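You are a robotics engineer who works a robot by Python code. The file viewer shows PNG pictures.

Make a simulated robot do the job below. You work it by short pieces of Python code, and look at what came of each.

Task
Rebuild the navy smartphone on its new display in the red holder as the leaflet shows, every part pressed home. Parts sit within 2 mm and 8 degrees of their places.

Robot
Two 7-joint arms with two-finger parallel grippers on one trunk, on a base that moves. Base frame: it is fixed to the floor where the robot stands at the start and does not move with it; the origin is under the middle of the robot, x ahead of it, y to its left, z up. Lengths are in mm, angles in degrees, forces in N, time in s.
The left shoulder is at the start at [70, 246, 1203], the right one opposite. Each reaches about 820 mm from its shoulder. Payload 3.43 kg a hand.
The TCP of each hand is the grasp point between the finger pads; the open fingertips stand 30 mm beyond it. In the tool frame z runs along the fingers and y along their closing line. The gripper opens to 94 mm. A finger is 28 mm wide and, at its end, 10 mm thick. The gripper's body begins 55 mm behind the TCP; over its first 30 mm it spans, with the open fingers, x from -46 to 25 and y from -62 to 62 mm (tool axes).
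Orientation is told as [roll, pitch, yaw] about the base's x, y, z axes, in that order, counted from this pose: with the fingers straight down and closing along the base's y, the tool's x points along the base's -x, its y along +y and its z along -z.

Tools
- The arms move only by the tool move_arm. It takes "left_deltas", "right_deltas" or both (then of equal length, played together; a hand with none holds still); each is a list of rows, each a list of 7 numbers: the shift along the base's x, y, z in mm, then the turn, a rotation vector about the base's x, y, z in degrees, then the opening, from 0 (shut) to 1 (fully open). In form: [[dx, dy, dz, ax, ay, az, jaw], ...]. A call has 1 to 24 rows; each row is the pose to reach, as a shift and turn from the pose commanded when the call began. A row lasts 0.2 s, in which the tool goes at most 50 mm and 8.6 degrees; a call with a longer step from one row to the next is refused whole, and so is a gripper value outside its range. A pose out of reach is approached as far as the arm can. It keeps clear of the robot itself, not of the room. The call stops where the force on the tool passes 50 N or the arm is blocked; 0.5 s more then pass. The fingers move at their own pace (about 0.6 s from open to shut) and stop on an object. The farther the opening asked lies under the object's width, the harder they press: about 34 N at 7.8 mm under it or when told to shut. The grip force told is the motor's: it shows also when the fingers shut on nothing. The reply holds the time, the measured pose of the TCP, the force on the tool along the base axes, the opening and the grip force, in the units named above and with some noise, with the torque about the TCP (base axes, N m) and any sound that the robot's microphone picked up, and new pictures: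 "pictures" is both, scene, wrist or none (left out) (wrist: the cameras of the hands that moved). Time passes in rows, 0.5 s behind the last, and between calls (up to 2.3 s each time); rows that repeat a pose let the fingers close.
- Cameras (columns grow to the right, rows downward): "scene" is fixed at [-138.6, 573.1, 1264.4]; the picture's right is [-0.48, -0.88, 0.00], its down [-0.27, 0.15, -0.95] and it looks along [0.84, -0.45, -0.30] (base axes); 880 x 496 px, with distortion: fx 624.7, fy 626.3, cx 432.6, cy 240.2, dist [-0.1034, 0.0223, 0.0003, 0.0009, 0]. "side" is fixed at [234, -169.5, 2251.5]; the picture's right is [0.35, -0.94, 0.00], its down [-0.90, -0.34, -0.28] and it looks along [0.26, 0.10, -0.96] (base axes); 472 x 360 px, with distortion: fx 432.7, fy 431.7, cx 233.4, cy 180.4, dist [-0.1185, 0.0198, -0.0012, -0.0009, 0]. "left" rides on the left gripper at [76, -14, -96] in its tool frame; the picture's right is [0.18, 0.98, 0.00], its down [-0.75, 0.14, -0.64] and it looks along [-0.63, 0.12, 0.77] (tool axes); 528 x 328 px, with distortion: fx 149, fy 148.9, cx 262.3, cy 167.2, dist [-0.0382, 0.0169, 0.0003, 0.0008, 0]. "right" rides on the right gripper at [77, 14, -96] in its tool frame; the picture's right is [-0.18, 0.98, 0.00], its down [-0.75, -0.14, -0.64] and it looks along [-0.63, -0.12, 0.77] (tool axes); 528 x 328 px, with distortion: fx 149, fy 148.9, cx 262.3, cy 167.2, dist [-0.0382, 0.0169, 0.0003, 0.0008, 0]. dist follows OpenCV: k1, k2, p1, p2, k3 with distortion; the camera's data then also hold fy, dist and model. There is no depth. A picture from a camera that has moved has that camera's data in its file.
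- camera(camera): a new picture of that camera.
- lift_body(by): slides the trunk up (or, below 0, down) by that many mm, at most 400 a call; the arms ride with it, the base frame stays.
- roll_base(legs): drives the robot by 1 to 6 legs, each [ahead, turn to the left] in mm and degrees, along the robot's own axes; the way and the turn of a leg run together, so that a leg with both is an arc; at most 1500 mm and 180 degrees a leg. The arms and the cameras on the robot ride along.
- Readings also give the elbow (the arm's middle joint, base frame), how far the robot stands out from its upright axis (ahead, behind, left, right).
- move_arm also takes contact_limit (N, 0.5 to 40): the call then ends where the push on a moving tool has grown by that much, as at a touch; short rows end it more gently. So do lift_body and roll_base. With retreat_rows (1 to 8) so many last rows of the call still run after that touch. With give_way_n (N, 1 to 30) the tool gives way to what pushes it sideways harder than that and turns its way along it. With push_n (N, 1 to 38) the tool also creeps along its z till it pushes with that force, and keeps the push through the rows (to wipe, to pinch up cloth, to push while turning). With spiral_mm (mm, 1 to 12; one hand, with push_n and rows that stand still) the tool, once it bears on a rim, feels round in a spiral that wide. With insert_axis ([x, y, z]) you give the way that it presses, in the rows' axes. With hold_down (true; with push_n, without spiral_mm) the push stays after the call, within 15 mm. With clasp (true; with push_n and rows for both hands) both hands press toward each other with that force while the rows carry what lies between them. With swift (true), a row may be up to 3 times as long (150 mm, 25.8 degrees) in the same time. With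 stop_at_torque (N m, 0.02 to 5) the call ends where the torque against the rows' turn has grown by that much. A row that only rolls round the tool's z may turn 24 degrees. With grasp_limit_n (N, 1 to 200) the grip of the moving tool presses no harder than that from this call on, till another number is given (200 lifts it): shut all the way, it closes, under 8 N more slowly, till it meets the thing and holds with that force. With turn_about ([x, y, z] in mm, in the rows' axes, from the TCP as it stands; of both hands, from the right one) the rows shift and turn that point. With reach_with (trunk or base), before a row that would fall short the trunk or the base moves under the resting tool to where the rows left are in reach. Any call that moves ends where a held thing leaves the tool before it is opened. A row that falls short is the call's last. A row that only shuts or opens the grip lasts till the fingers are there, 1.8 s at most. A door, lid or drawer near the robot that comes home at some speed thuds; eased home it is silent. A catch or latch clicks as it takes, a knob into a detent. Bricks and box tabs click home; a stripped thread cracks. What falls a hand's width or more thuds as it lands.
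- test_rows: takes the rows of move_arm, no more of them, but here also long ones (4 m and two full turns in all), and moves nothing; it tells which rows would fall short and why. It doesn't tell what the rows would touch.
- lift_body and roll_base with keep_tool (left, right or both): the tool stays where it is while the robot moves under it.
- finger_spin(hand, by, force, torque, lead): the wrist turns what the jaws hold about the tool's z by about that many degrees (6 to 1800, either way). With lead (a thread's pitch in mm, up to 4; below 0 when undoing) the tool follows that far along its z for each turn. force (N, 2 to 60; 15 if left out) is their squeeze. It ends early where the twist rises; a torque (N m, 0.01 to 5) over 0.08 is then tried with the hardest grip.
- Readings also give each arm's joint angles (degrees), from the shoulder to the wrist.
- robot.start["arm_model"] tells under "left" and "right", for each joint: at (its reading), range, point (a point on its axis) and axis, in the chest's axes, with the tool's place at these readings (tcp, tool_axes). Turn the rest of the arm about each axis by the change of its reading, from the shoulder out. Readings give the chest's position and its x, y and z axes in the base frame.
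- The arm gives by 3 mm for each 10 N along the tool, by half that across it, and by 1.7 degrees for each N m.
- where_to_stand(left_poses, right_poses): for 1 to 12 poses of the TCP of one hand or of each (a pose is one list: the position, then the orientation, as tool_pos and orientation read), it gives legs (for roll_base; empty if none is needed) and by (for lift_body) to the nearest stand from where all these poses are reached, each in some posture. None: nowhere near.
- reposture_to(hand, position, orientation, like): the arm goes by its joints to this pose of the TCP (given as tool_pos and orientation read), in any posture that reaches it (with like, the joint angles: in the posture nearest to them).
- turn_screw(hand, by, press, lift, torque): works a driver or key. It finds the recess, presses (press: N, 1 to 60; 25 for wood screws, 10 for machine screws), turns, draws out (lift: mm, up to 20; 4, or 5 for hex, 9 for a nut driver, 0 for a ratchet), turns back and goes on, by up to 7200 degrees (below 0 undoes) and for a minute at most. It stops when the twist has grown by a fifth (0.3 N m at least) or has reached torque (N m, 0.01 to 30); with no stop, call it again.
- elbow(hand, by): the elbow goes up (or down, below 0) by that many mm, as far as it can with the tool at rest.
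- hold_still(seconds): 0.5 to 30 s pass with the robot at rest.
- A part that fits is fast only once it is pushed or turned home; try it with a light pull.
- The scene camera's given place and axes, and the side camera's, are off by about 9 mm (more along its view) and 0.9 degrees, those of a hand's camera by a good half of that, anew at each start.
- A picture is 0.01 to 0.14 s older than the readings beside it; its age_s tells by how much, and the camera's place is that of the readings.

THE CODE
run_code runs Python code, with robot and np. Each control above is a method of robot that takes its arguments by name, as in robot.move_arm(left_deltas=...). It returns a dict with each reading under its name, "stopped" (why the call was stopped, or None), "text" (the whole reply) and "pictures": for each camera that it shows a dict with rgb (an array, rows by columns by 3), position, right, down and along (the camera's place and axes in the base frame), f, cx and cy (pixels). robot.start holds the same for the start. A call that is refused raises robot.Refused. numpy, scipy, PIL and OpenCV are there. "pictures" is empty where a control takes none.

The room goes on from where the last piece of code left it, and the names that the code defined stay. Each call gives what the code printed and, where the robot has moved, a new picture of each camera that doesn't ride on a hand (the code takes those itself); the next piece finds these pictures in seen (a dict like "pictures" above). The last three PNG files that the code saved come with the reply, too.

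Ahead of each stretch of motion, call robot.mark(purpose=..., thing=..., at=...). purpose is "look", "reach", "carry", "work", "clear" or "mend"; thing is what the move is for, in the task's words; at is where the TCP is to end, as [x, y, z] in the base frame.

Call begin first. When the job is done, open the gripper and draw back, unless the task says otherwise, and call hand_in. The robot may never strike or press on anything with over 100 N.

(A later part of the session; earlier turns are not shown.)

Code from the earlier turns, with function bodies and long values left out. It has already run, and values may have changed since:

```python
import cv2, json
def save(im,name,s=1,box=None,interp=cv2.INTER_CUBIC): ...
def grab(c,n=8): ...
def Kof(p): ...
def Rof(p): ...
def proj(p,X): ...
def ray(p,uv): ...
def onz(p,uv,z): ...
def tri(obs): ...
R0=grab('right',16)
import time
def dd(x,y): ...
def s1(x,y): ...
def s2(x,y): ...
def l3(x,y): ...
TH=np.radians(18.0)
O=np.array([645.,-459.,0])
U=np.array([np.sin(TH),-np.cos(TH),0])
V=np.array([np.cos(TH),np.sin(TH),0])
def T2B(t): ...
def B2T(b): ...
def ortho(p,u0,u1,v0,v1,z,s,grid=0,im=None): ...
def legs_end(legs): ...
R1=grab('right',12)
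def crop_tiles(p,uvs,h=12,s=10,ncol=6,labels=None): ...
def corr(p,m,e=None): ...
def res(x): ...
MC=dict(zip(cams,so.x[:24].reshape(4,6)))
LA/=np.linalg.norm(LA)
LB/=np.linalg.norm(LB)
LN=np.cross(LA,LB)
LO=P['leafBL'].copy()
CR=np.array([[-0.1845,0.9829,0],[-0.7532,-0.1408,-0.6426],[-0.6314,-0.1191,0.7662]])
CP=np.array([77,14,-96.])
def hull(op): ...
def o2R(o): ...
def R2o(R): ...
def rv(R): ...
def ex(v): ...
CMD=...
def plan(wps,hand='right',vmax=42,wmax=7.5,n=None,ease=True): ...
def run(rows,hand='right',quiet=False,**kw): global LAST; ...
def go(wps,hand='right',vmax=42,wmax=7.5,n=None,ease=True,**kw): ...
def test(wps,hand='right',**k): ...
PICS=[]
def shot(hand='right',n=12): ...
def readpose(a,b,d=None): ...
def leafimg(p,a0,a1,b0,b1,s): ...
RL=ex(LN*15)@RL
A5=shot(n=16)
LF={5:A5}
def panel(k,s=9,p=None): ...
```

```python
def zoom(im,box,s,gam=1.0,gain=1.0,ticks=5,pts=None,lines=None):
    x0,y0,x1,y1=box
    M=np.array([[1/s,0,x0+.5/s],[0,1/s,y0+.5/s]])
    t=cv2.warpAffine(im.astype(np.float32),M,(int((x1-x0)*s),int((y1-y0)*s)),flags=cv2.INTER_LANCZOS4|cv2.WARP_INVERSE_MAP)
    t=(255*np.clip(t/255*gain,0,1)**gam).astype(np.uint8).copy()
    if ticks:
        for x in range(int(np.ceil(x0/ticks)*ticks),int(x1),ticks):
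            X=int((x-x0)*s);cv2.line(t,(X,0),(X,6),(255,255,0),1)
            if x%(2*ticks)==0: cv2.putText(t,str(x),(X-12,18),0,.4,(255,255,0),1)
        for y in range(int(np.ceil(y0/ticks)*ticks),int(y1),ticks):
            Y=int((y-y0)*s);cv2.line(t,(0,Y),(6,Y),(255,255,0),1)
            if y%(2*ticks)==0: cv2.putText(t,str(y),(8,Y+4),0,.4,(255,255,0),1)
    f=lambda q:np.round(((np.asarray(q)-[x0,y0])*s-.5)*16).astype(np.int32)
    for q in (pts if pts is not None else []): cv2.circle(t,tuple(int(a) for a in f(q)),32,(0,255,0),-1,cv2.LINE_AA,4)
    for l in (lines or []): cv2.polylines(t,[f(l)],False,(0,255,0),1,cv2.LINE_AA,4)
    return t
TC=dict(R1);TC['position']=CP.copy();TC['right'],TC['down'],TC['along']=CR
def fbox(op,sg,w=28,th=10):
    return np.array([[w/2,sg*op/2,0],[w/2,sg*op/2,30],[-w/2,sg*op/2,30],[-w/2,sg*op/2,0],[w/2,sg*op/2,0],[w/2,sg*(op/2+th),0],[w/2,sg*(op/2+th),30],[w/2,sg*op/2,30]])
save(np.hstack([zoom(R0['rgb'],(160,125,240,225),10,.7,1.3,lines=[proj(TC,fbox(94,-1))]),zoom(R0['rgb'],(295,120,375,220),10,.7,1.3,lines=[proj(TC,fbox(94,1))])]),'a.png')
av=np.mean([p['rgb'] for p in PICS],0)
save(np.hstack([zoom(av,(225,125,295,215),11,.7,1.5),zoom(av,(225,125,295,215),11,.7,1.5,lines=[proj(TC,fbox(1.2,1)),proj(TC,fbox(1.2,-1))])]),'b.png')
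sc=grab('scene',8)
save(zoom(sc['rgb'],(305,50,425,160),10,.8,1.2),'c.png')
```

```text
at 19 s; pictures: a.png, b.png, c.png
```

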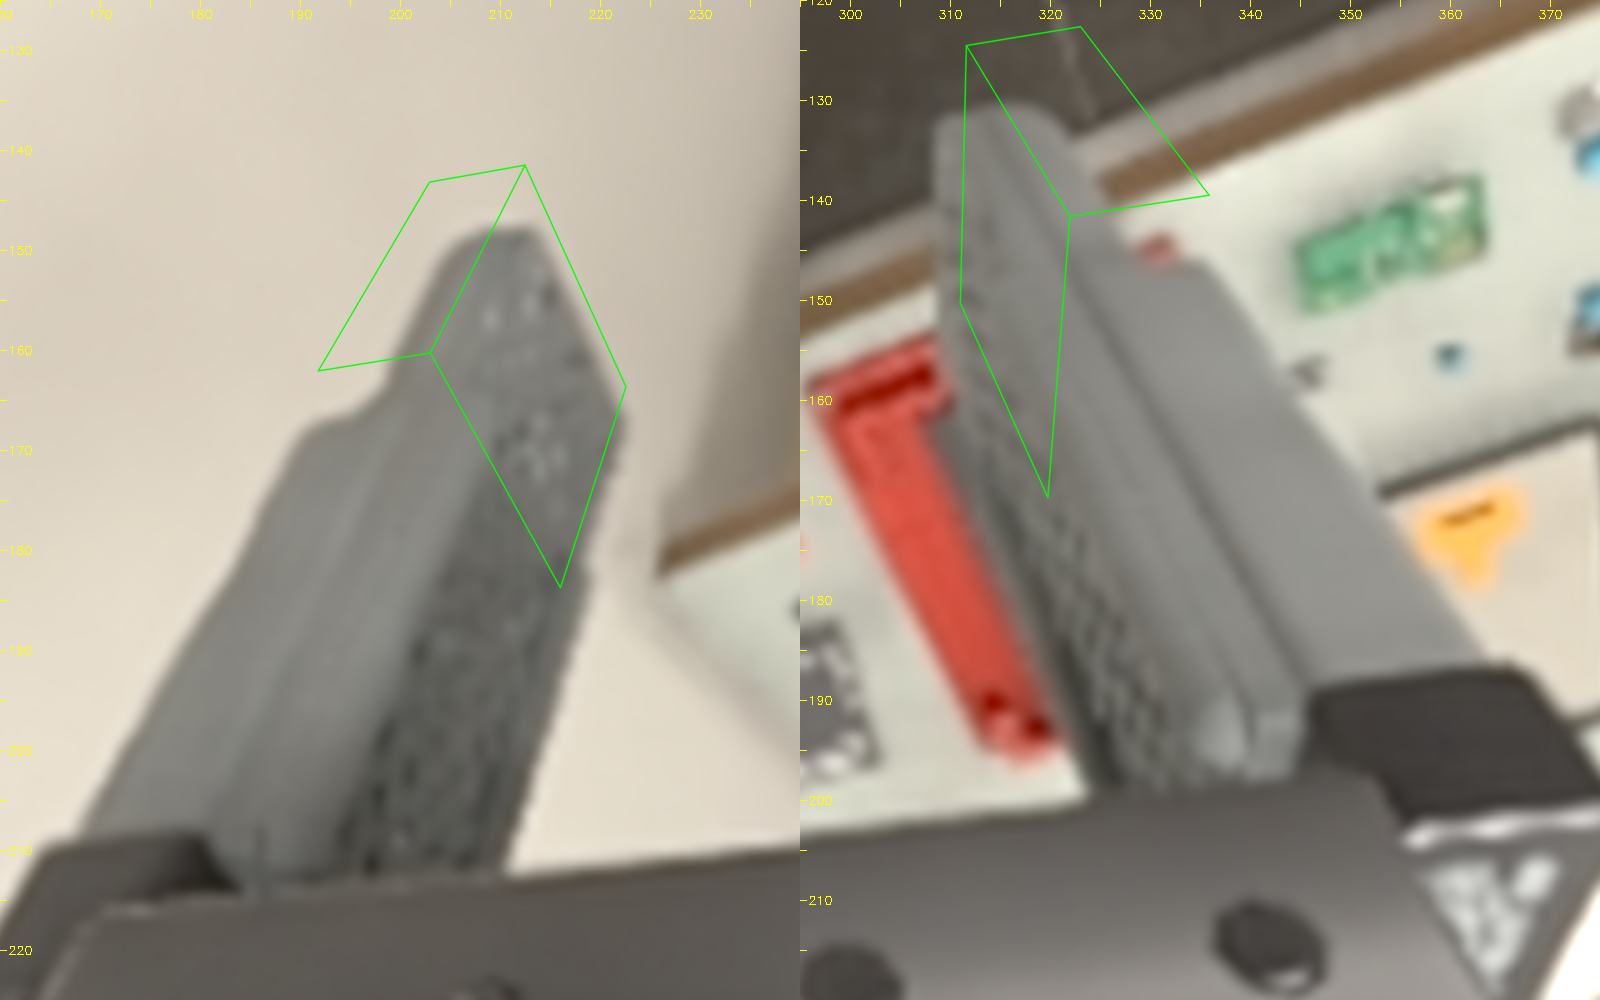

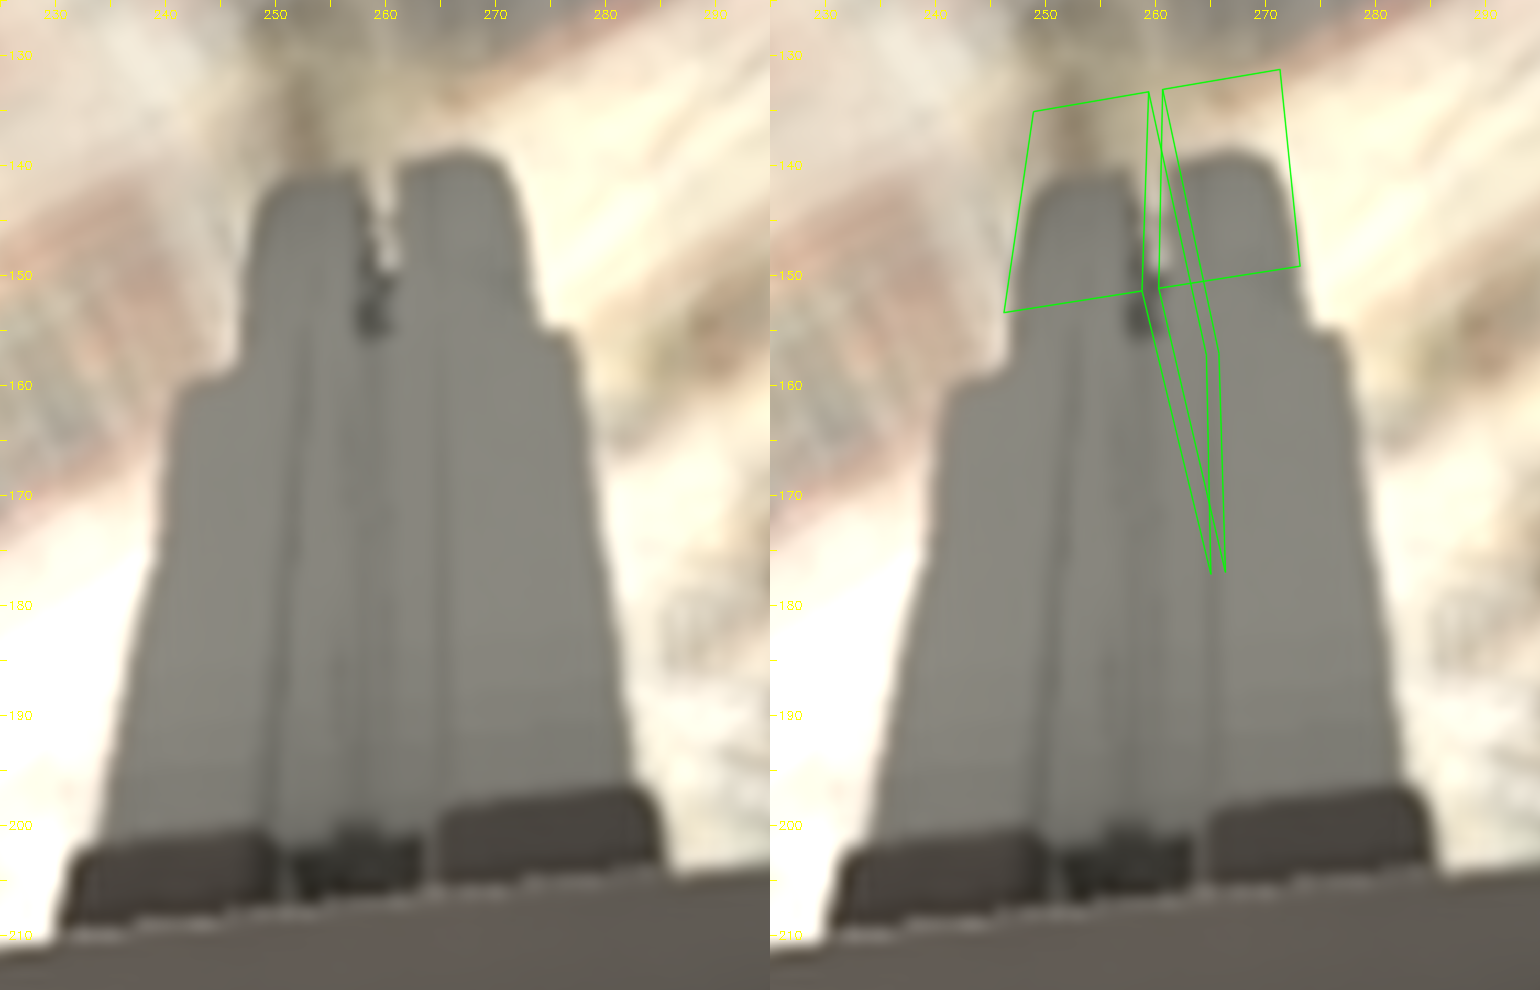

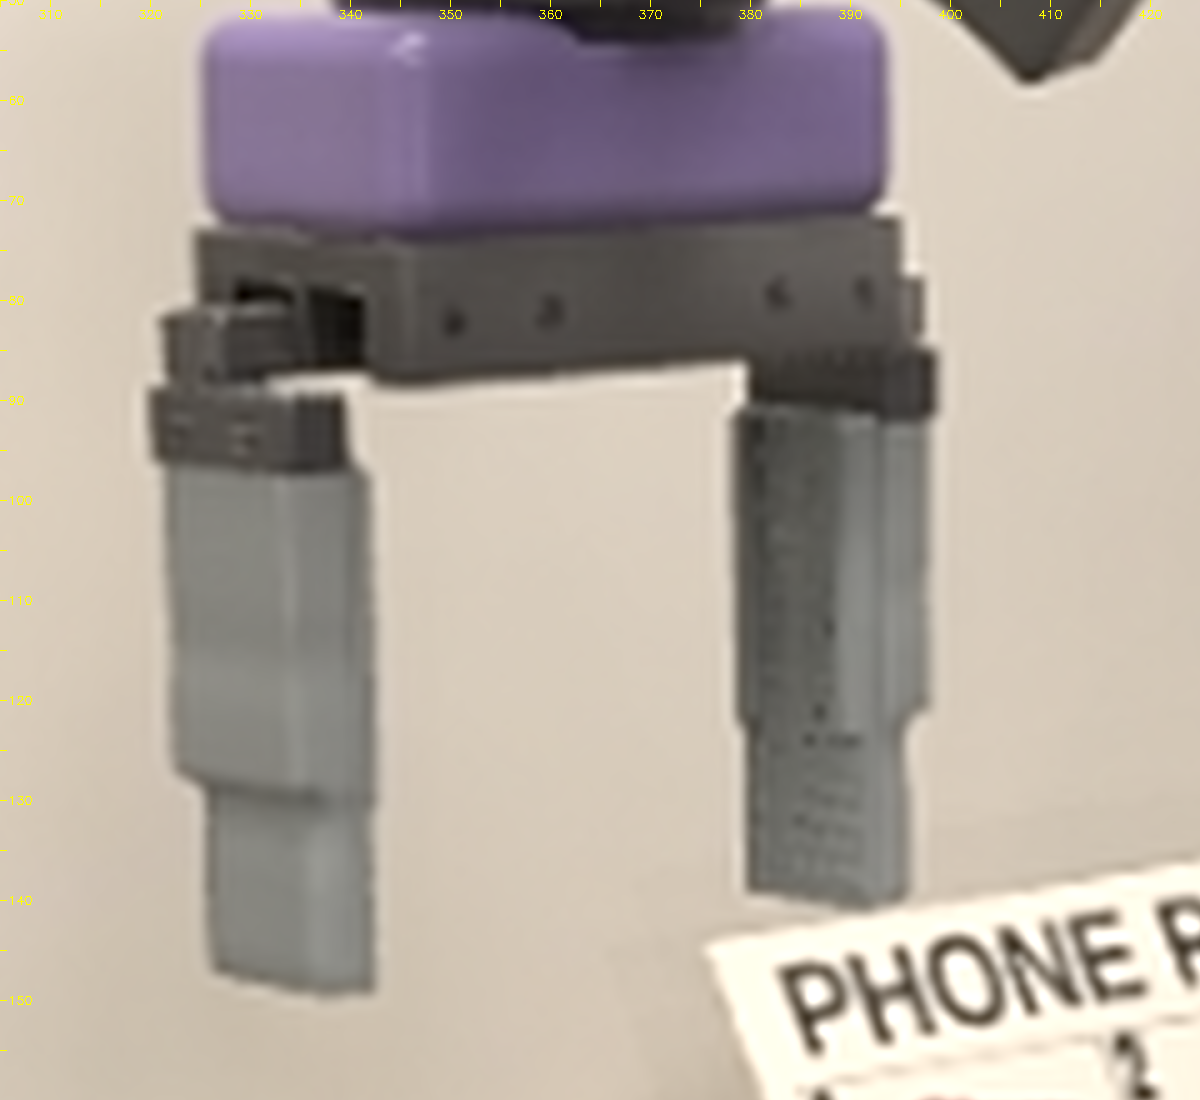

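```python
def RY(yaw,tilt=0):  # yaw relative to table
    return o2R([0,0,np.degrees(TH)+yaw])
def check(rows,hand='right'):
    c=CMD[hand];out=[]
    for r in rows:
        H=c['p']+r[:3]+hull(94*r[6])@(ex(r[3:6])@c['R']).T
        l=(H-LO);a=l@LA;b=l@LB;n=l@LN;m=(a>-15)&(a<440)&(b<320)
        T=B2T(H);out.append([n[m].min() if m.any() else 999,T[:,2].min(),T[:,0].max(),T[:,1].max()])
    out=np.array(out);print('rows',len(rows),'leaflet gap %.0f minz %.0f maxu %.0f maxv %.0f'%(out[:,0].min(),out[:,1].min(),out[:,2].max(),out[:,3].max()))
w=[(T2B([-414,212,875]),RY(0.4),1.0)]
rows=plan(w);check(rows)
robot.mark(purpose='reach',thing='new display',at=w[0][0].tolist())
r=run(rows);print(r['right_joint angles'])
p=shot();save(p['rgb'],'r.png',3)
save(ortho(corr(p,MC['right']),-590,-230,90,320,803,4,20),'o.png')
```

```text
rows 14 leaflet gap 23 minz 819 maxu -165 maxv 321
t22.9 T [-414.74  211.2   874.7 ] err [-0.74 -0.8  -0.3 ] rot [-0.03 -0.22  0.1 ] F [-0.5, 0.1, 0.1] op 94.2 gf 0.1 stop None ["right joints allow a turn about the tool's z of: [50.0, -250.0]"]
[125.3, -11.4, 9.8, 95.0, 5.3, -34.0, 26.3]
at 23 s; pictures: scene, side, r.png, o.png
```

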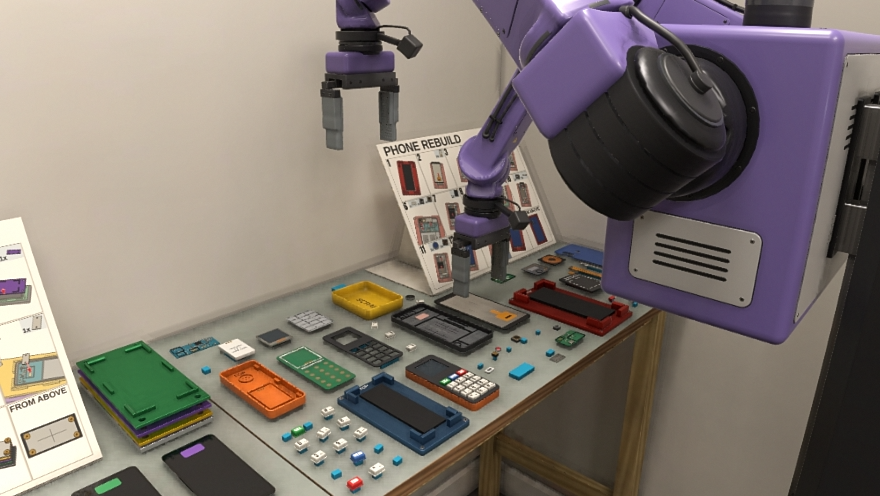

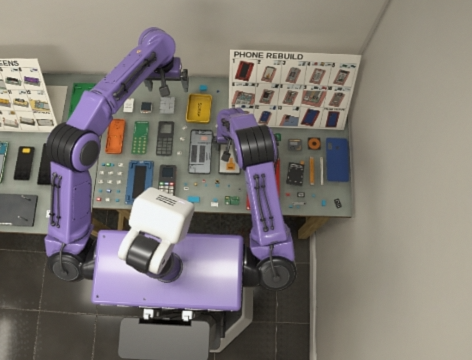

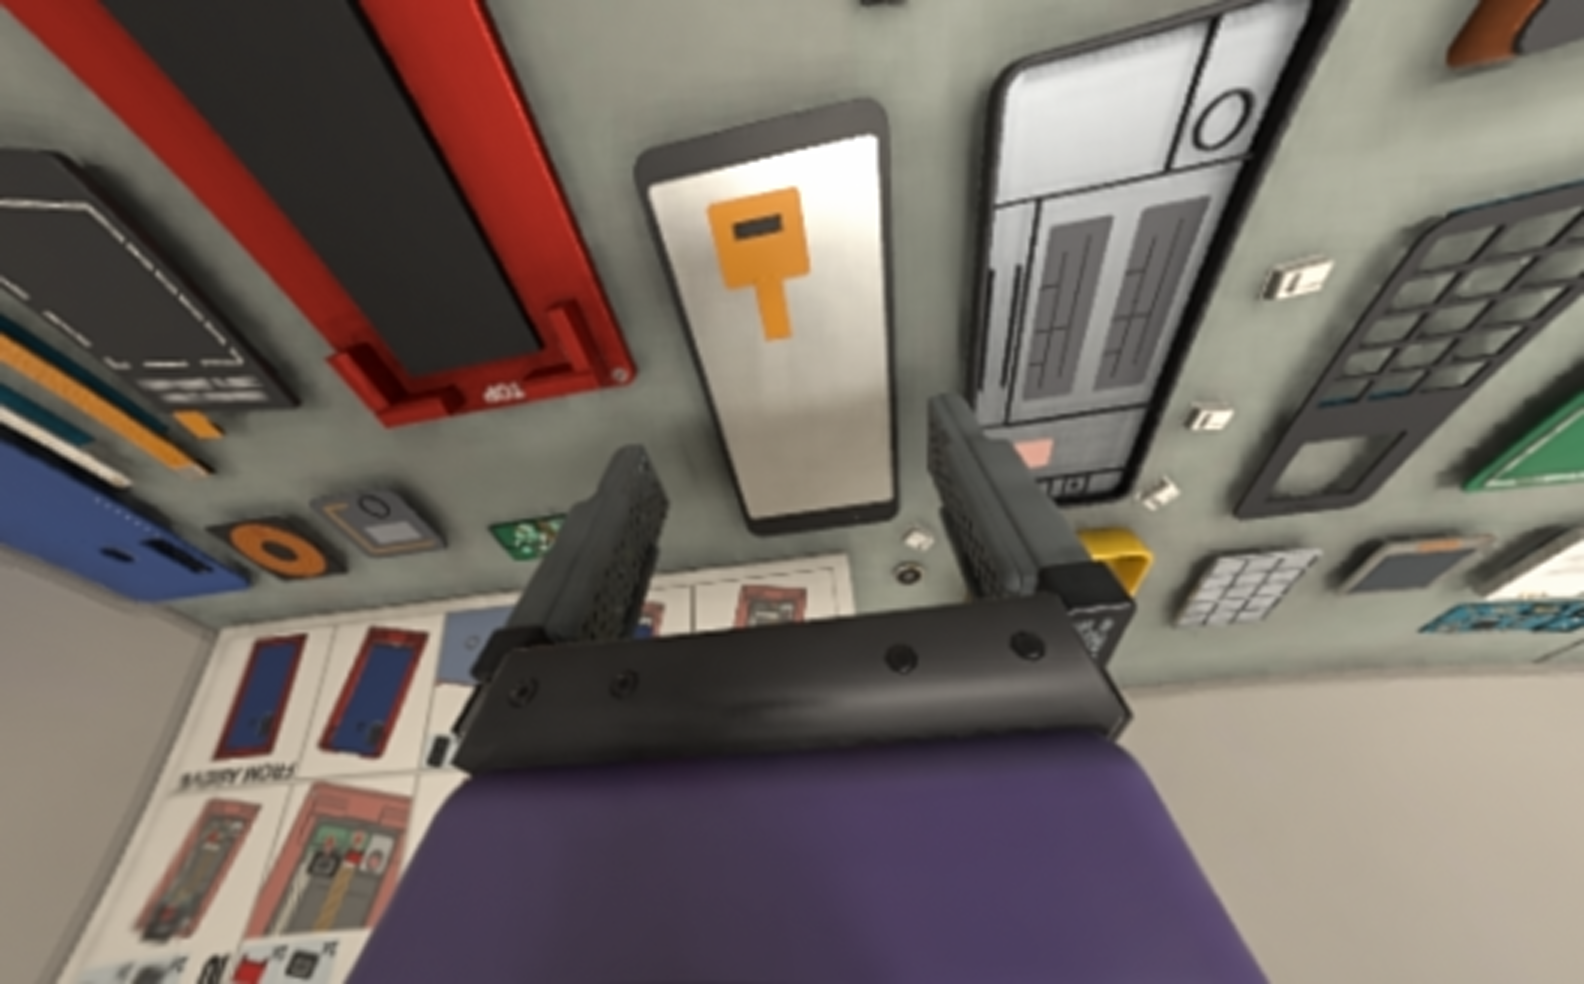

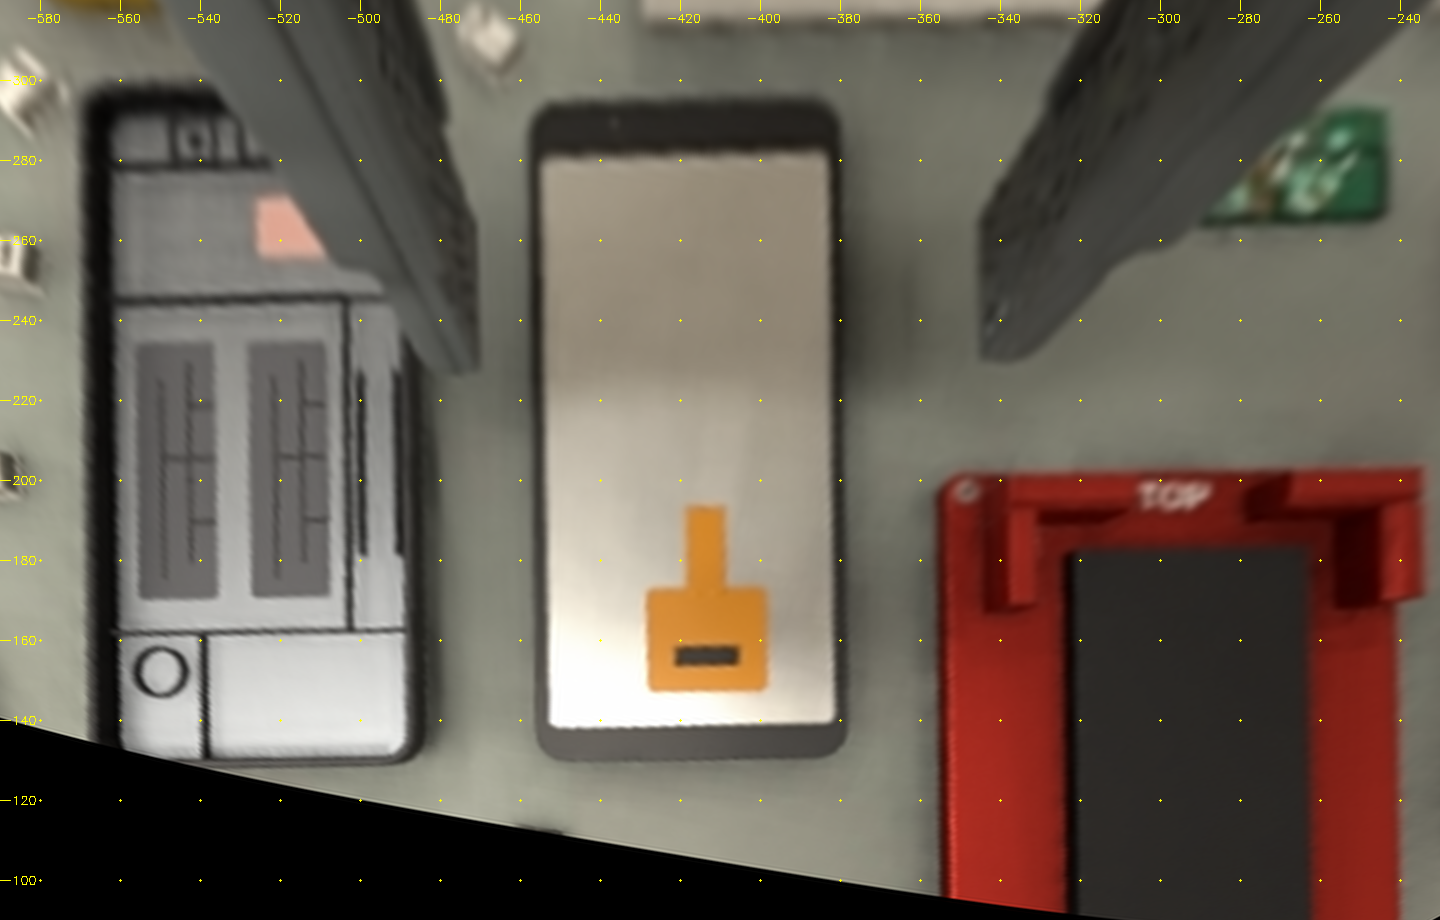

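```python
R1['cp']=np.array([649.0,-193.0,1062.0]);R1['cR']=o2R([0,0,18.25]);R1['op']=94
dp=np.mean([p['mp']-p['cp'] for p in PICS]+[p['position']-p['cR']@CP-p['cp'] for p in PICS],0);dr=np.mean([rv(p['mR']@p['cR'].T) for p in PICS],0);print(dp,dr)
for p in PICS+[R1]: p['cp']=p['cp']+dp;p['cR']=ex(dr)@p['cR']
CMD['right']['p']=CMD['right']['p']+dp;CMD['right']['R']=ex(dr)@CMD['right']['R']
R0['cR']=Rof(R0).T@CR;R0['cp']=R0['position']-R0['cR']@CP;R0['op']=94;R0['sig']=.7
MOUNT=np.r_[MC['right']].copy()
def tcam(m=None):
    return corr(TC,MOUNT if m is None else m)
def cam(p,m=None,e=None):
    t=tcam(m);q=dict(p)
    if e is None: e=p.get('e',np.zeros(6))
    Rt=ex(e[3:])@p['cR'];q['position']=p['cp']+e[:3]+Rt@t['position']
    q['right'],q['down'],q['along']=Rof(t)@Rt.T;return q
def gmask(op):
    m=np.zeros((328,528),np.uint8)
    cv2.fillPoly(m,[np.array([(165,213),(356,195),(380,240),(428,328),(110,328),(146,252)])],1)
    for sg in(-1,1):
        Q=np.array([[x,sg*(op/2+y),z] for x in(-15,15) for y,z in[(-1,31),(12,31),(-1,-55),(22,-55),(17,2)]])
        cv2.fillConvexPoly(m,cv2.convexHull(proj(tcam(),Q).astype(np.int32)),1)
    return cv2.dilate(m,np.ones((5,5),np.uint8))
def patch(q,X,e1,e2,h,st):
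    g=np.arange(-h,h+st/2,st);a,b=np.meshgrid(g,g)
    m=proj(q,X+a[...,None]*e1+b[...,None]*e2).astype(np.float32)
    return m
def getp(p,m): return cv2.remap(p['rgb'].astype(np.float32),m[...,0],m[...,1],cv2.INTER_CUBIC,borderMode=cv2.BORDER_REPLICATE)
def visible(p,q,m):
    if m[...,0].min()<1 or m[...,0].max()>526 or m[...,1].min()<1 or m[...,1].max()>326: return False
    if 'mask' not in p: p['mask']=gmask(p['op'])
    return p['mask'][m[...,1].astype(int),m[...,0].astype(int)].max()==0
def jac(q,X,e1,e2):
    a=proj(q,np.array([X,X+e1,X+e2]));return (a[1:]-a[0]).T  # px per mm
def blur_aniso(im,C):
    w,v=np.linalg.eigh(C);w=np.maximum(w,.05);Ci=v@np.diag(1/w)@v.T;r=int(np.ceil(3*np.sqrt(w.max())))
    a,b=np.meshgrid(np.arange(-r,r+1),np.arange(-r,r+1));k=np.exp(-.5*(Ci[0,0]*a*a+2*Ci[0,1]*a*b+Ci[1,1]*b*b));return cv2.filter2D(im,-1,(k/k.sum()).astype(np.float32),borderType=cv2.BORDER_REFLECT)
def match(pr,qr,p,q,X,e1,e2,h,sr=4,st=.4):
    Jr=jac(qr,X,e1,e2);J=jac(q,X,e1,e2)
    if np.linalg.svd(J)[1].min()<.3 or ((X-q['position'])@q['along'])<20: return None
    if not visible(p,q,patch(q,X,e1,e2,h,h/5)): return None
    A=getp(pr,patch(qr,X,e1,e2,h+sr,st));B=getp(p,patch(q,X,e1,e2,h+sr,st))
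    Cr=np.linalg.inv(Jr.T@Jr)*.7/st**2;C=np.linalg.inv(J.T@J)*.7/st**2
    A=blur_aniso(A,C);B=blur_aniso(B,Cr)
    A=np.sqrt(np.maximum(A,1));B=np.sqrt(np.maximum(B,1))
    A=A-cv2.GaussianBlur(A,(0,0),3.5/st);B=B-cv2.GaussianBlur(B,(0,0),3.5/st)
    k=int(round(sr/st));c=cv2.matchTemplate(B,A[k:-k,k:-k],cv2.TM_CCOEFF_NORMED)
    y,x=np.unravel_index(c.argmax(),c.shape)
    if min(x,y)==0 or max(x,y)>=c.shape[0]-1: return None
    g=np.array([c[y,x+1]-c[y,x-1],c[y+1,x]-c[y-1,x]])/2
    xy=(c[y+1,x+1]+c[y-1,x-1]-c[y+1,x-1]-c[y-1,x+1])/4
    Hs=np.array([[c[y,x+1]+c[y,x-1]-2*c[y,x],xy],[xy,c[y+1,x]+c[y-1,x]-2*c[y,x]]])
    w=np.linalg.eigvalsh(-Hs)
    if w[0]<=0 or w[0]/w[1]<.08: return None
    d=(np.array([x,y])-np.linalg.solve(Hs,g)-k)*st
    return proj(q,X+d[0]*e1+d[1]*e2),c[y,x],d
LM={}
def addlm(name,p,uv=None,z=None,h=6,X=None,e=None):
    q=cam(p)
    if X is None: X=onz(q,uv,z)
    LM[name]=dict(ref=p,uv=proj(q,X),X=np.array(X,float),h=h,e=e or (U,V),obs={},t0=0,t1=1e9)
def observe(pics,names=None,sr=4,thr=.85):
    Q={id(p):cam(p) for p in pics}
    for n in (names or LM):
        l=LM[n];qr=cam(l['ref']);e1,e2=l['e'];nn=np.cross(e1,e2);d=ray(qr,l['uv'])[0]
        X=qr['position']+d*((l['X']-qr['position'])@nn)/(d@nn)
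        for p in pics:
            if not(l['t0']<=p.get('id',-1)+2 and p.get('id',-1)<=l['t1']): continue
            l['obs'].pop(id(p),None)
            if p is l['ref']: l['obs'][id(p)]=(p,l['uv']);continue
            m=match(l['ref'],qr,p,Q[id(p)],X,e1,e2,l['h'],sr)
            if m and m[1]>thr: l['obs'][id(p)]=(p,m[0])
from scipy.sparse import lil_matrix
def BA(pics,sp=.25,sa=.05,verbose=True):
    global MOUNT
    names=[n for n in LM if len(LM[n]['obs'])>=2];ni=len(pics);idx={id(p):i for i,p in enumerate(pics)}
    per=[[] for p in pics]
    for k,n in enumerate(names):
        for i,(p,uv) in LM[n]['obs'].items():
            if i in idx: per[idx[i]].append((k,uv))
    K=[np.array([a for a,b in o],int) for o in per];UV=[np.array([b for a,b in o]).reshape(-1,2) for o in per]
    X0=np.array([LM[n]['X'] for n in names])
    def f(x):
        X=x[6+6*ni:].reshape(-1,3);o=[]
        for i,p in enumerate(pics):
            e=x[6+6*i:12+6*i]
            if len(K[i]): o.append(((proj(cam(p,x[:6],e),X[K[i]])-UV[i])/.2).ravel())
            s=p.get('sig',sp);o.append(e[:3]/s);o.append(e[3:]/(sa*max(1,s/sp/2)))
        o.append(x[:3]/4);o.append(x[3:6]/.6);o.append((X-X0).ravel()/15);return np.concatenate(o)
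    x0=np.r_[MOUNT,np.ravel([p.get('e',np.zeros(6)) for p in pics]),X0.ravel()]
    S=lil_matrix((len(f(x0)),len(x0)),dtype=int);r=0
    for i in range(ni):
        for k in K[i]:
            S[r:r+2,:6]=1;S[r:r+2,6+6*i:12+6*i]=1;S[r:r+2,6+6*ni+3*k:9+6*ni+3*k]=1;r+=2
        for j in range(6): S[r,6+6*i+j]=1;r+=1
    for j in range(6): S[r,j]=1;r+=1
    for j in range(X0.size): S[r,6+6*ni+j]=1;r+=1
    from scipy.optimize._numdiff import approx_derivative,group_columns
    G=group_columns(S);x=x0
    for it in range(8):
        J=approx_derivative(f,x,abs_step=1e-4,method='2-point',sparsity=(S,G));rr=f(x);w=1/np.sqrt(1+(rr/1.5)**2)
        Jw=J.multiply(w[:,None]).tocsr();Hh=(Jw.T@Jw).toarray();dx=-np.linalg.solve(Hh,Jw.T@(rr*w));x=x+dx
    sd=np.sqrt(np.diag(np.linalg.inv(Hh)))
    MOUNT=x[:6].copy()
    for i,p in enumerate(pics): p['e']=x[6+6*i:12+6*i].copy()
    for k,n in enumerate(names): LM[n]['X']=x[6+6*ni+3*k:9+6*ni+3*k].copy();LM[n]['sd']=sd[6+6*ni+3*k:9+6*ni+3*k]
    if verbose:
        print('mount',MOUNT,'sd',sd[:6],'cam in tool',tcam()['position'])
        for i,p in enumerate(pics):
            rr=proj(cam(p),np.array([LM[names[k]]['X'] for k in K[i]]))-UV[i] if len(K[i]) else np.zeros(1)
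            print(p.get('id'),len(K[i]),'med %.2f'%np.median(abs(rr)),p['e'])
# leaflet landmarks from corners
def leaf_lms():
    for k,p in LF.items():
        q=cam(p);g=cv2.cvtColor(p['rgb'].astype(np.uint8),cv2.COLOR_RGB2GRAY);mk=np.zeros_like(g);mk[15:200,15:240]=255
        for uv in cv2.goodFeaturesToTrack(g,14,.03,20,mask=mk,blockSize=7)[:,0]:
            d=ray(q,uv)[0];X=q['position']+d*((LO-q['position'])@LN)/(d@LN);a,b=(X-LO)@LA,(X-LO)@LB
            if 12<a<412 and 12<b<290 and visible(p,q,patch(q,X,LA,LB,8,2)): addlm('lf%d_%d_%d'%(k,a,b),p,X=X,h=8,e=(LA,LB))
leaf_lms();P10=PICS[10]
for n,t,h in[('slot',(-413.5,156,803),11),('flexend',(-413.5,193,803),8),('sBL',(-452.5,138.5,803),5),('sBR',(-382,139.5,803),5),('sTL',(-455,281,803),5),('sTR',(-383.5,282,803),5),('flexsh',(-413.5,173,803),9),
             ('ring',(-550,152,803),8),('tapeA',(-546,205,803),11),('tapeB',(-518,205,803),11),('TOP',(-296,196,803),9),('screwTL',(-348.5,197.5,803),4)]:
    addlm(n,P10,X=T2B(t),h=h)
addlm('pink',LF[11],l3(944,490),801,10);addlm('coilc',LF[10],l3(1130,206),804,16);addlm('lab',LF[10],l3(1073,387),804,12);addlm('fring',LF[10],l3(1121,402),804,8);addlm('oldb',LF[13],l3(880,295),796,12)
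addlm('screwTR',LF[13],l3(1390,259),799,4);addlm('spk',LF[11],l3(740,378),797,7)
addlm('cam1',R1,l3(1078,245),797,8);addlm('subb',R1,l3(1015,148),803,14);addlm('keys',R1,l3(1416,146),808,14);addlm('lens',R1,l3(493,267),796,16);addlm('lsp',R1,l3(668,268),804,14);addlm('motor',R1,l3(1147,231),796,7);addlm('ear',R1,l3(1268,158),796,9)
ALL=[R0,R1]+PICS
t=time.time()
for it in range(3):
    observe(ALL,sr=6 if it==0 else 3);BA(ALL,verbose=it==2)
print(time.time()-t)
for n,l in LM.items():
    if not n.startswith('lf'): print(n,B2T(l['X']),l.get('sd'),[p.get('id') for p,_ in l['obs'].values()])
```

```text
[-0.88 -0.11 -0.64] [ 0.1  -0.15 -0.05]
mount [-0.55 -0.67  2.68 -0.    0.01 -0.4 ] sd [2.44 2.45 2.52 0.12 0.07 0.13] cam in tool [ 75.92  13.23 -93.52]
None 0 med 0.00 [0. 0. 0. 0. 0. 0.]
None 5 med 0.05 [ 0.04  0.02  0.04  0.01 -0.   -0.01]
0 3 med 0.12 [ 0.07  0.2   0.06  0.03 -0.01 -0.01]
1 12 med 0.05 [ 0.17 -0.98 -0.13 -0.01 -0.03  0.03]
2 3 med 0.05 [ 0.05 -0.   -0.09 -0.01 -0.01 -0.  ]
3 4 med 0.07 [-0.56 -0.13  0.31 -0.    0.02  0.02]
4 12 med 0.04 [-0.97 -0.35 -0.22 -0.    0.02 -0.01]
5 5 med 0.05 [-0.04 -0.15 -0.14 -0.01  0.    0.01]
6 4 med 0.03 [-0.01  0.07  0.09  0.    0.    0.  ]
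7 4 med 0.02 [ 0.07 -0.01 -0.03 -0.   -0.   -0.  ]
8 1 med 0.04 [-0.13  0.27  0.03 -0.   -0.    0.01]
9 13 med 0.02 [ 0.19  0.36  0.21  0.01  0.   -0.04]
10 5 med 0.02 [-0.03 -0.02 -0.04 -0.01 -0.    0.  ]
12.920690536499023
slot [-413.5  156.   803. ] None [10]
flexend [-413.5  193.   803. ] None [10]
sBL [-451.6   139.58  799.89] [2.49 2.47 2.82] [None, 10]
sBR [-380.88  140.14  800.43] [2.5  2.46 2.64] [None, 10]
sTL [-455.  281.  803.] None [10]
sTR [-383.5  282.   803. ] None [10]
flexsh [-412.36  173.63  801.27] [2.51 2.46 2.75] [None, 10]
ring [-550.38  153.8   798.92] [2.5  2.86 3.16] [None, 10]
tapeA [-546.  205.  803.] None [10]
tapeB [-518.  205.  803.] None [10]
TOP [-293.71  196.67  799.27] [2.55 2.49 2.61] [None, 10]
screwTL [-348.5  197.5  803. ] None [10]
pink [-535.02  258.33  801.  ] None [7]
coilc [-130.23  254.2   804.  ] None [2]
lab [-206.44  251.39  804.  ] None [2]
fring [-209.92  235.64  807.63] [2.51 2.59 2.66] [0, 2, 3]
oldb [-271.44  277.95  799.95] [2.45 2.52 2.48] [0, 1, 2, 3, 4, 9]
screwTR [-259.39  192.7   807.46] [2.5  2.54 2.56] [0, 1, 2, 3, 9]
spk [-471.94  337.33  802.91] [2.47 2.73 2.63] [6, 7]
cam1 [-458.38  104.43  797.  ] None [None]
subb [-403.2    39.58  803.  ] None [None]
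keys [-634.54   84.23  808.  ] None [None]
lens [-35.06  46.03 796.  ] None [None]
lsp [-165.87   68.78  804.  ] None [None]
motor [-504.83  103.51  796.  ] None [None]
ear [-565.47   74.18  796.  ] None [None]
at 23 s; pictures: none, as the robot has not moved
```

```python
man={'slot':[(P10,(757,226)),(R1,(1009,329)),(R0,(1087,514)),(LF[12],(1339,535)),(LF[13],(1193,612)),(LF[10],(1153,603))],
'flextip':[(P10,(778,339)),(R1,(1003,373)),(LF[12],(1172,510)),(LF[11],(1422,265))],
'pink':[(R1,(1104,427)),(R0,(1188,546)),(LF[11],(944,490)),(LF[12],(939,567))],
'coil':[(R1,(688,483)),(P10,(277,549)),(LF[10],(1130,206)),(LF[5],(1310,52))],
'fring':[(R1,(760,456)),(P10,(374,505)),(LF[10],(1121,402)),(LF[5],(1245,288))],
'sTL':[(P10,(620,374)),(LF[12],(1302,349))],
'spk':[(P10,(908,574)),(LF[11],(740,378))],
'TOP':[(P10,(504,392)),(R1,(862,396)),(LF[13],(1221,446)),(LF[5],(1245,437))],
'sTR':[(LF[13],(1390,259)),(LF[5],(1299,374)),(LF[10],(1193,481)),(R1,(806,405))]}
LMsave=LM;LM={}
for n,o in man.items():
    X=tri([(cam(p),l3(*uv)) for p,uv in o]);print(n,B2T(X[0]),X[1])
    LM[n]=dict(X=X[0],obs={id(p):(p,l3(*uv)) for p,uv in o})
for p in ALL: p['e']=np.zeros(6)
BA(ALL)
for n,l in LM.items(): print(n,B2T(l['X']),[np.round(proj(cam(p),l['X'])-uv,1) for p,uv in l['obs'].values()])
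```

```text
slot [-412.89  154.82  809.42] [array([-0.2, -0.3]), array([1.2, 0.5]), array([2.4, 1.7]), array([ 7.5, -5.5]), array([ 2.1, -1.8]), array([ 0.8, -0.7])]
flextip [-414.39  190.79  813.36] [array([1.3, 1.3]), array([2.4, 0.9]), array([ 2.3, -1. ]), array([ 22.6, -18. ])]
pink [-506.45  256.33  811.92] [array([0.7, 0.2]), array([1.6, 1.6]), array([ 2.3, -3.7]), array([ 1.4, -1.5])]
coil [-126.06  256.41  807.88] [array([2.1, 0.1]), array([-0.8,  1.9]), array([ 2. , -4.2]), array([ 8. , -5.6])]
fring [-203.29  235.91  810.57] [array([2.3, 0.1]), array([-2.3,  2. ]), array([ 1.4, -1.8]), array([ 2.7, -2.5])]
sTL [-354.53  193.42  812.81] [array([1.3, 1.2]), array([ 5.4, -1.5])]
spk [-457.8   324.65  813.33] [array([0.4, 1.2]), array([ 1.4, -1.2])]
TOP [-301.26  192.5   811.03] [array([-2.5,  1.5]), array([2.7, 0.6]), array([ 4. , -2.8]), array([ 1.5, -1.8])]
sTR [-251.91  194.43  812.3 ] [array([12.9, -9.6]), array([ 2.5, -1. ]), array([ 0.9, -0.1]), array([2.2, 1.5])]
mount [ 0.08 -4.07 -8.54 -0.26  0.02 -0.58] sd [1.42 2.21 2.46 0.11 0.06 0.12] cam in tool [ 85.45  15.67 -99.93]
None 2 med 0.03 [ 0.37 -0.06  0.38  0.02 -0.04 -0.02]
None 7 med 0.20 [-0.03  0.02 -0.03 -0.    0.    0.  ]
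0 4 med 0.14 [-0.11  0.01  0.07 -0.    0.02 -0.01]
1 0 med 0.00 [0. 0. 0. 0. 0. 0.]
2 4 med 0.09 [ 0.04 -0.16 -0.25 -0.   -0.01 -0.  ]
3 0 med 0.00 [0. 0. 0. 0. 0. 0.]
4 0 med 0.00 [0. 0. 0. 0. 0. 0.]
5 0 med 0.00 [0. 0. 0. 0. 0. 0.]
6 0 med 0.00 [0. 0. 0. 0. 0. 0.]
7 3 med 0.03 [-0.05 -0.02 -0.12  0.   -0.    0.01]
8 4 med 0.02 [ 0.04  0.04  0.03 -0.    0.   -0.01]
9 3 med 0.02 [ 0.08  0.19  0.08  0.    0.   -0.03]
10 7 med 0.05 [-0.02 -0.05  0.12 -0.01 -0.    0.04]
slot [-414.35  147.2   808.64] [array([ 0.1, -0. ]), array([-0.2, -0.2]), array([-0. ,  0.1]), array([ 0., -0.]), array([-0.1, -0. ]), array([0. , 0.3])]
flextip [-414.3   184.14  809.43] [array([-0. , -0.1]), array([-0.1, -0. ]), array([-0. ,  0.1]), array([-0., -0.])]
pink [-513.6   254.78  808.6 ] [array([0. , 0.3]), array([0., 0.]), array([0.1, 0. ]), array([-0. , -0.8])]
coil [-118.69  252.54  809.1 ] [array([-0.1,  0.2]), array([0.2, 1.2]), array([0.1, 0. ]), array([4., 0.])]
fring [-198.55  231.32  809.14] [array([ 0.3, -0.3]), array([-0. ,  0.4]), array([ 0. , -0.2]), array([0. , 0.1])]
sTL [-350.    187.52  808.07] [array([-0., -0.]), array([-0.,  0.])]
spk [-463.08  333.79  803.43] [array([0. , 0.1]), array([ 0., -0.])]
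TOP [-299.15  186.37  807.99] [array([-0.3, -0. ]), array([ 0.7, -0.2]), array([-0.,  0.]), array([-0.5, -0.7])]
sTR [-248.56  188.2   808.27] [array([0., 0.]), array([0.2, 0.1]), array([-0.1, -0.3]), array([0.1, 0.4])]
at 23 s; pictures: none, as the robot has not moved
```

```python
FP=np.array([[1,-47,30],[-1,-47,30],[1,47,30],[-1,47,30],[1,0,30.]]);FUV=np.array([(213.3,147.5),(222.9,166.7),(308.4,131.6),(308.7,153.5),(259.4,140.0)])
def fres(m):
    best=None;t=tcam(m)
    A=FP*[11.5,1,1];B=FP*[12.5,1,1];r0=(proj(t,A)-FUV).ravel();d=(proj(t,B)-proj(t,A)).ravel()
    w=np.array([1,1,1,1,1,1,1,.3,1,1]);k=-((r0*w)@(d*w))/((d*w)@(d*w));return (r0+k*d)*w,11.5+k
print(fres(MOUNT))
import inspect
from scipy.optimize._numdiff import approx_derivative,group_columns
EXTRA=[]
def BA(pics,sp=.25,sa=.05,verbose=True,fw=.5,show=12):
    global MOUNT
    names=[n for n in LM if len(LM[n]['obs'])>=2];ni=len(pics);idx={id(p):i for i,p in enumerate(pics)}
    per=[[] for p in pics]
    for k,n in enumerate(names):
        for i,(p,uv) in LM[n]['obs'].items():
            if i in idx: per[idx[i]].append((k,uv))
    K=[np.array([a for a,b in o],int) for o in per];UV=[np.array([b for a,b in o]).reshape(-1,2) for o in per]
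    X0=np.array([LM[n]['X'] for n in names])
    def f(x):
        X=x[6+6*ni:].reshape(-1,3);o=[]
        for i,p in enumerate(pics):
            e=x[6+6*i:12+6*i]
            if len(K[i]): o.append(((proj(cam(p,x[:6],e),X[K[i]])-UV[i])/.2).ravel())
            s=p.get('sig',sp);o.append(e[:3]/s);o.append(e[3:]/(sa*max(1,s/sp/2)))
        o.append(x[:3]/8);o.append(x[3:6]/.6);o.append((X-X0).ravel()/15);o.append(fres(x[:6])[0]/fw);return np.concatenate(o)
    x0=np.r_[MOUNT,np.ravel([p.get('e',np.zeros(6)) for p in pics]),X0.ravel()]
    S=lil_matrix((len(f(x0)),len(x0)),dtype=int);r=0
    for i in range(ni):
        for k in K[i]:
            S[r:r+2,:6]=1;S[r:r+2,6+6*i:12+6*i]=1;S[r:r+2,6+6*ni+3*k:9+6*ni+3*k]=1;r+=2
        for j in range(6): S[r,6+6*i+j]=1;r+=1
    for j in range(6): S[r,j]=1;r+=1
    for j in range(X0.size): S[r,6+6*ni+j]=1;r+=1
    S[r:,:6]=1
    G=group_columns(S);x=x0
    for it in range(7):
        J=approx_derivative(f,x,abs_step=1e-4,method='2-point',sparsity=(S,G));rr=f(x);w=1/np.sqrt(1+(rr/2)**2)
        Jw=J.multiply(w[:,None]).tocsr();Hh=(Jw.T@Jw).toarray();dx=-np.linalg.solve(Hh,Jw.T@(rr*w));x=x+dx
    sd=np.sqrt(np.diag(np.linalg.inv(Hh)))
    MOUNT=x[:6].copy()
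    for i,p in enumerate(pics): p['e']=x[6+6*i:12+6*i].copy()
    for k,n in enumerate(names): LM[n]['X']=x[6+6*ni+3*k:9+6*ni+3*k].copy();LM[n]['sd']=sd[6+6*ni+3*k:9+6*ni+3*k]
    if verbose:
        print('mount',MOUNT,'sd',sd[:6],'cam in tool',tcam()['position'],fres(MOUNT))
        for i,p in list(enumerate(pics))[-show:]:
            rr=proj(cam(p),np.array([LM[names[k]]['X'] for k in K[i]]))-UV[i] if len(K[i]) else np.zeros(1)
            print(p.get('id'),len(K[i]),'med %.2f'%np.median(abs(rr)),B2T(O+p['e'][:3]),p['e'][3:])
BA(ALL,verbose=False)
for n,l in LM.items(): print(n,B2T(l['X']))
zs=np.mean([LM[n]['X'][2] for n in('slot','flextip')]);zh=LM['TOP']['X'][2]
LMman=LM;LM=LMsave
# leaflet plane shift from old to new mount
tri_l=[]
for n,l in LM.items():
    q=cam(l['ref']);d=ray(q,l['uv'])[0];l['obs']={}
    if n.startswith('lf'): l['X']=q['position']+d*((LO+LN*8-q['position'])@LN)/(d@LN)
    else: l['X']=onz(q,l['uv'],zs-6 if n in('oldb','spk','cam1','lens','motor','ear') else zs+6 if n=='keys' else zs)
for p in ALL: p.pop('mask',None)
for it in range(4):
    observe(ALL,sr=6 if it<2 else 3,thr=.8);BA(ALL,verbose=it==3,show=20)
for n,l in LM.items():
    if not n.startswith('lf'): print(n,B2T(l['X']),l.get('sd'),[p.get('id') for p,_ in l['obs'].values()])
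Lp=np.array([l['X'] for n,l in LM.items() if n.startswith('lf') and len(l['obs'])>2]);print(len(Lp),np.percentile((Lp-LO)@LN,[10,50,90]))
```

```text
(array([ 2.32, -1.09,  1.33, -0.9 ,  0.57,  0.31, -0.22,  0.21,  1.11, -0.67]), np.float64(13.173140666702349))
slot [-415.29  147.44  806.81]
flextip [-415.28  184.29  807.68]
pink [-514.42  254.75  806.83]
coil [-120.    252.49  806.84]
fring [-199.76  231.33  807.09]
sTL [-351.05  187.68  806.33]
spk [-463.97  333.61  801.62]
TOP [-300.21  186.52  806.23]
sTR [-250.05  188.08  806.04]
mount [ 0.97 -4.82 -7.72 -0.11  0.04 -0.5 ] sd [0.25 0.33 0.43 0.04 0.04 0.06] cam in tool [ 85.33  16.55 -98.82] (array([ 0.94, -0.41,  0.45,  0.55, -0.23,  0.78, -0.92,  0.62, -0.01, -0.09]), np.float64(13.679694275842447))
None 0 med 0.00 [0. 0. 0.] [0. 0. 0.]
None 21 med 0.09 [-0.23  0.17 -0.08] [ 0.03 -0.    0.03]
0 21 med 0.02 [-0.23  0.22  0.25] [ 0.01 -0.01  0.01]
1 42 med 0.02 [ 1.18 -0.29 -0.31] [-0.02 -0.   -0.  ]
2 28 med 0.02 [-0.03  0.1  -0.41] [ 0.01 -0.   -0.01]
3 28 med 0.02 [ 0.32 -0.47  0.74] [-0.02  0.    0.03]
4 31 med 0.03 [ 0.37 -1.03 -0.31] [-0.01  0.   -0.05]
5 40 med 0.01 [ 0.25 -0.28 -0.08] [-0.01  0.01 -0.  ]
6 31 med 0.01 [-0.13 -0.14  0.19] [ 0.01  0.02 -0.03]
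7 18 med 0.02 [-0.24  0.25 -0.33] [ 0.01  0.   -0.03]
8 40 med 0.02 [-0.3   0.39  0.12] [ 0.   -0.01  0.01]
9 25 med 0.02 [0.1  0.43 0.18] [-0.01  0.   -0.03]
10 21 med 0.07 [ 0.1  -0.36  0.91] [-0.02 -0.04  0.15]
slot [-415.26  147.39  807.38] [0.26 0.3  0.53] [4, 8, 10]
flexend [-415.27  184.28  807.51] [0.24 0.3  0.51] [None, 4, 5, 8, 10]
sBL [-454.02  129.8   806.65] [0.26 0.31 0.56] [None, 5, 8, 10]
sBR [-383.6   130.65  807.07] [0.27 0.3  0.53] [None, 1, 4, 9, 10]
sTL [-456.52  271.71  807.73] [0.21 0.38 0.52] [5, 6, 7, 8, 10]
sTR [-384.94  272.17  808.09] [0.23 0.34 0.55] [1, 4, 7, 10]
flexsh [-415.43  164.39  807.34] [0.25 0.3  0.52] [None, 4, 5, 8, 10]
ring [-551.54  143.44  806.97] [0.29 0.44 0.67] [None, 6, 10]
tapeA [-547.92  196.69  806.29] [0.27 0.43 0.58] [6, 7, 10]
tapeB [-519.95  196.8   806.48] [0.27 0.41 0.63] [6, 10]
TOP [-297.09  187.5   806.23] [0.49 0.48 0.84] [None, 10]
screwTL [-349.83  189.68  806.41] [0.28 0.33 0.51] [1, 3, 4, 8, 9, 10]
pink [-513.62  254.87  807.06] [0.7  2.33 1.47] [5, 7]
coilc [-119.41  252.11  807.25] [0.37 0.4  0.52] [2, 10]
lab [-193.54  250.13  807.24] None [2]
fring [-199.62  230.96  807.44] [0.32 0.36 0.5 ] [0, 2, 3, 10]
oldb [-260.85  273.22  800.12] [0.26 0.41 0.55] [0, 1, 2, 3, 4, 9]
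screwTR [-248.82  188.03  807.27] [0.47 0.44 0.7 ] [0, 1, 2, 3, 9]
spk [-461.68  332.18  803.1 ] [0.31 0.53 0.63] [6, 7, 10]
cam1 [-458.74   96.68  801.24] None [None]
subb [-404.13   32.09  807.24] None [None]
keys [-632.6    76.88  813.24] None [None]
lens [-38.64  37.35 801.24] None [None]
lsp [-167.84   60.62  807.24] None [None]
motor [-504.22   95.63  801.24] None [None]
ear [-564.38   66.74  801.24] None [None]
64 [12.06 12.41 13.07]
at 23 s; pictures: none, as the robot has not moved
```

```python
def recenter(p):
    """blend commanded, tool reading and camera reading as the prior"""
    if 'mp' in p and 'cp0' not in p:
        p['cp0']=p['cp'].copy();m=(p['mp']+p['position']-p['cR']@CP)/2
        w=p.get('wc',.4);new=w*p['cp']+(1-w)*m
        if 'e' in p: p['e'][:3]-=new-p['cp']
        p['cp']=new;p['sig']=.35 if w>0 else .45
for p in PICS: recenter(p)
R1['sig']=.4
observe(ALL,sr=3,thr=.8);BA(ALL,show=3)
def oimg(p,u0,u1,v0,v1,z,s,grid=10,gam=1.,gain=1.,lines=None,q=None):
    q=q or cam(p);im=255*np.clip(p['rgb']/255*gain,0,1)**gam
    t=ortho(q,u0,u1,v0,v1,z,s,grid,im)
    for l in (lines or []):
        l=np.asarray(l,float)
        if l.shape[1]==3: l=B2T(onz(q,proj(q,T2B(l)),z)).reshape(-1,3)[:,:2]
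        cv2.polylines(t,[np.round((np.c_[(l[:,0]-u0)*s,(v1-l[:,1])*s]-.5)*16).astype(np.int32)],False,(0,255,0),1,cv2.LINE_AA,4)
    return t
save(oimg(P10,-580,-360,110,300,807.4,7,gam=.8),'a.png')
save(np.hstack([oimg(R1,-370,-230,-10,205,806.3,5,gam=.7),oimg(P10,-370,-230,-10,205,806.3,5,gam=.7)]),'b.png')
```

```text
mount [ 0.91 -4.76 -7.43 -0.12  0.06 -0.46] sd [0.27 0.34 0.48 0.05 0.05 0.07] cam in tool [ 85.11  16.45 -98.64] (array([ 0.85, -0.4 ,  0.32,  0.43, -0.18,  0.7 , -0.87,  0.55, -0.03, -0.12]), np.float64(13.566323745006624))
8 40 med 0.02 [-0.06  0.42 -0.45] [ 0.01 -0.    0.01]
9 25 med 0.02 [-0.07  0.64  0.41] [-0.    0.01 -0.03]
10 21 med 0.07 [ 0.16 -0.44  0.71] [-0.02 -0.03  0.19]
at 23 s; pictures: a.png, b.png
```

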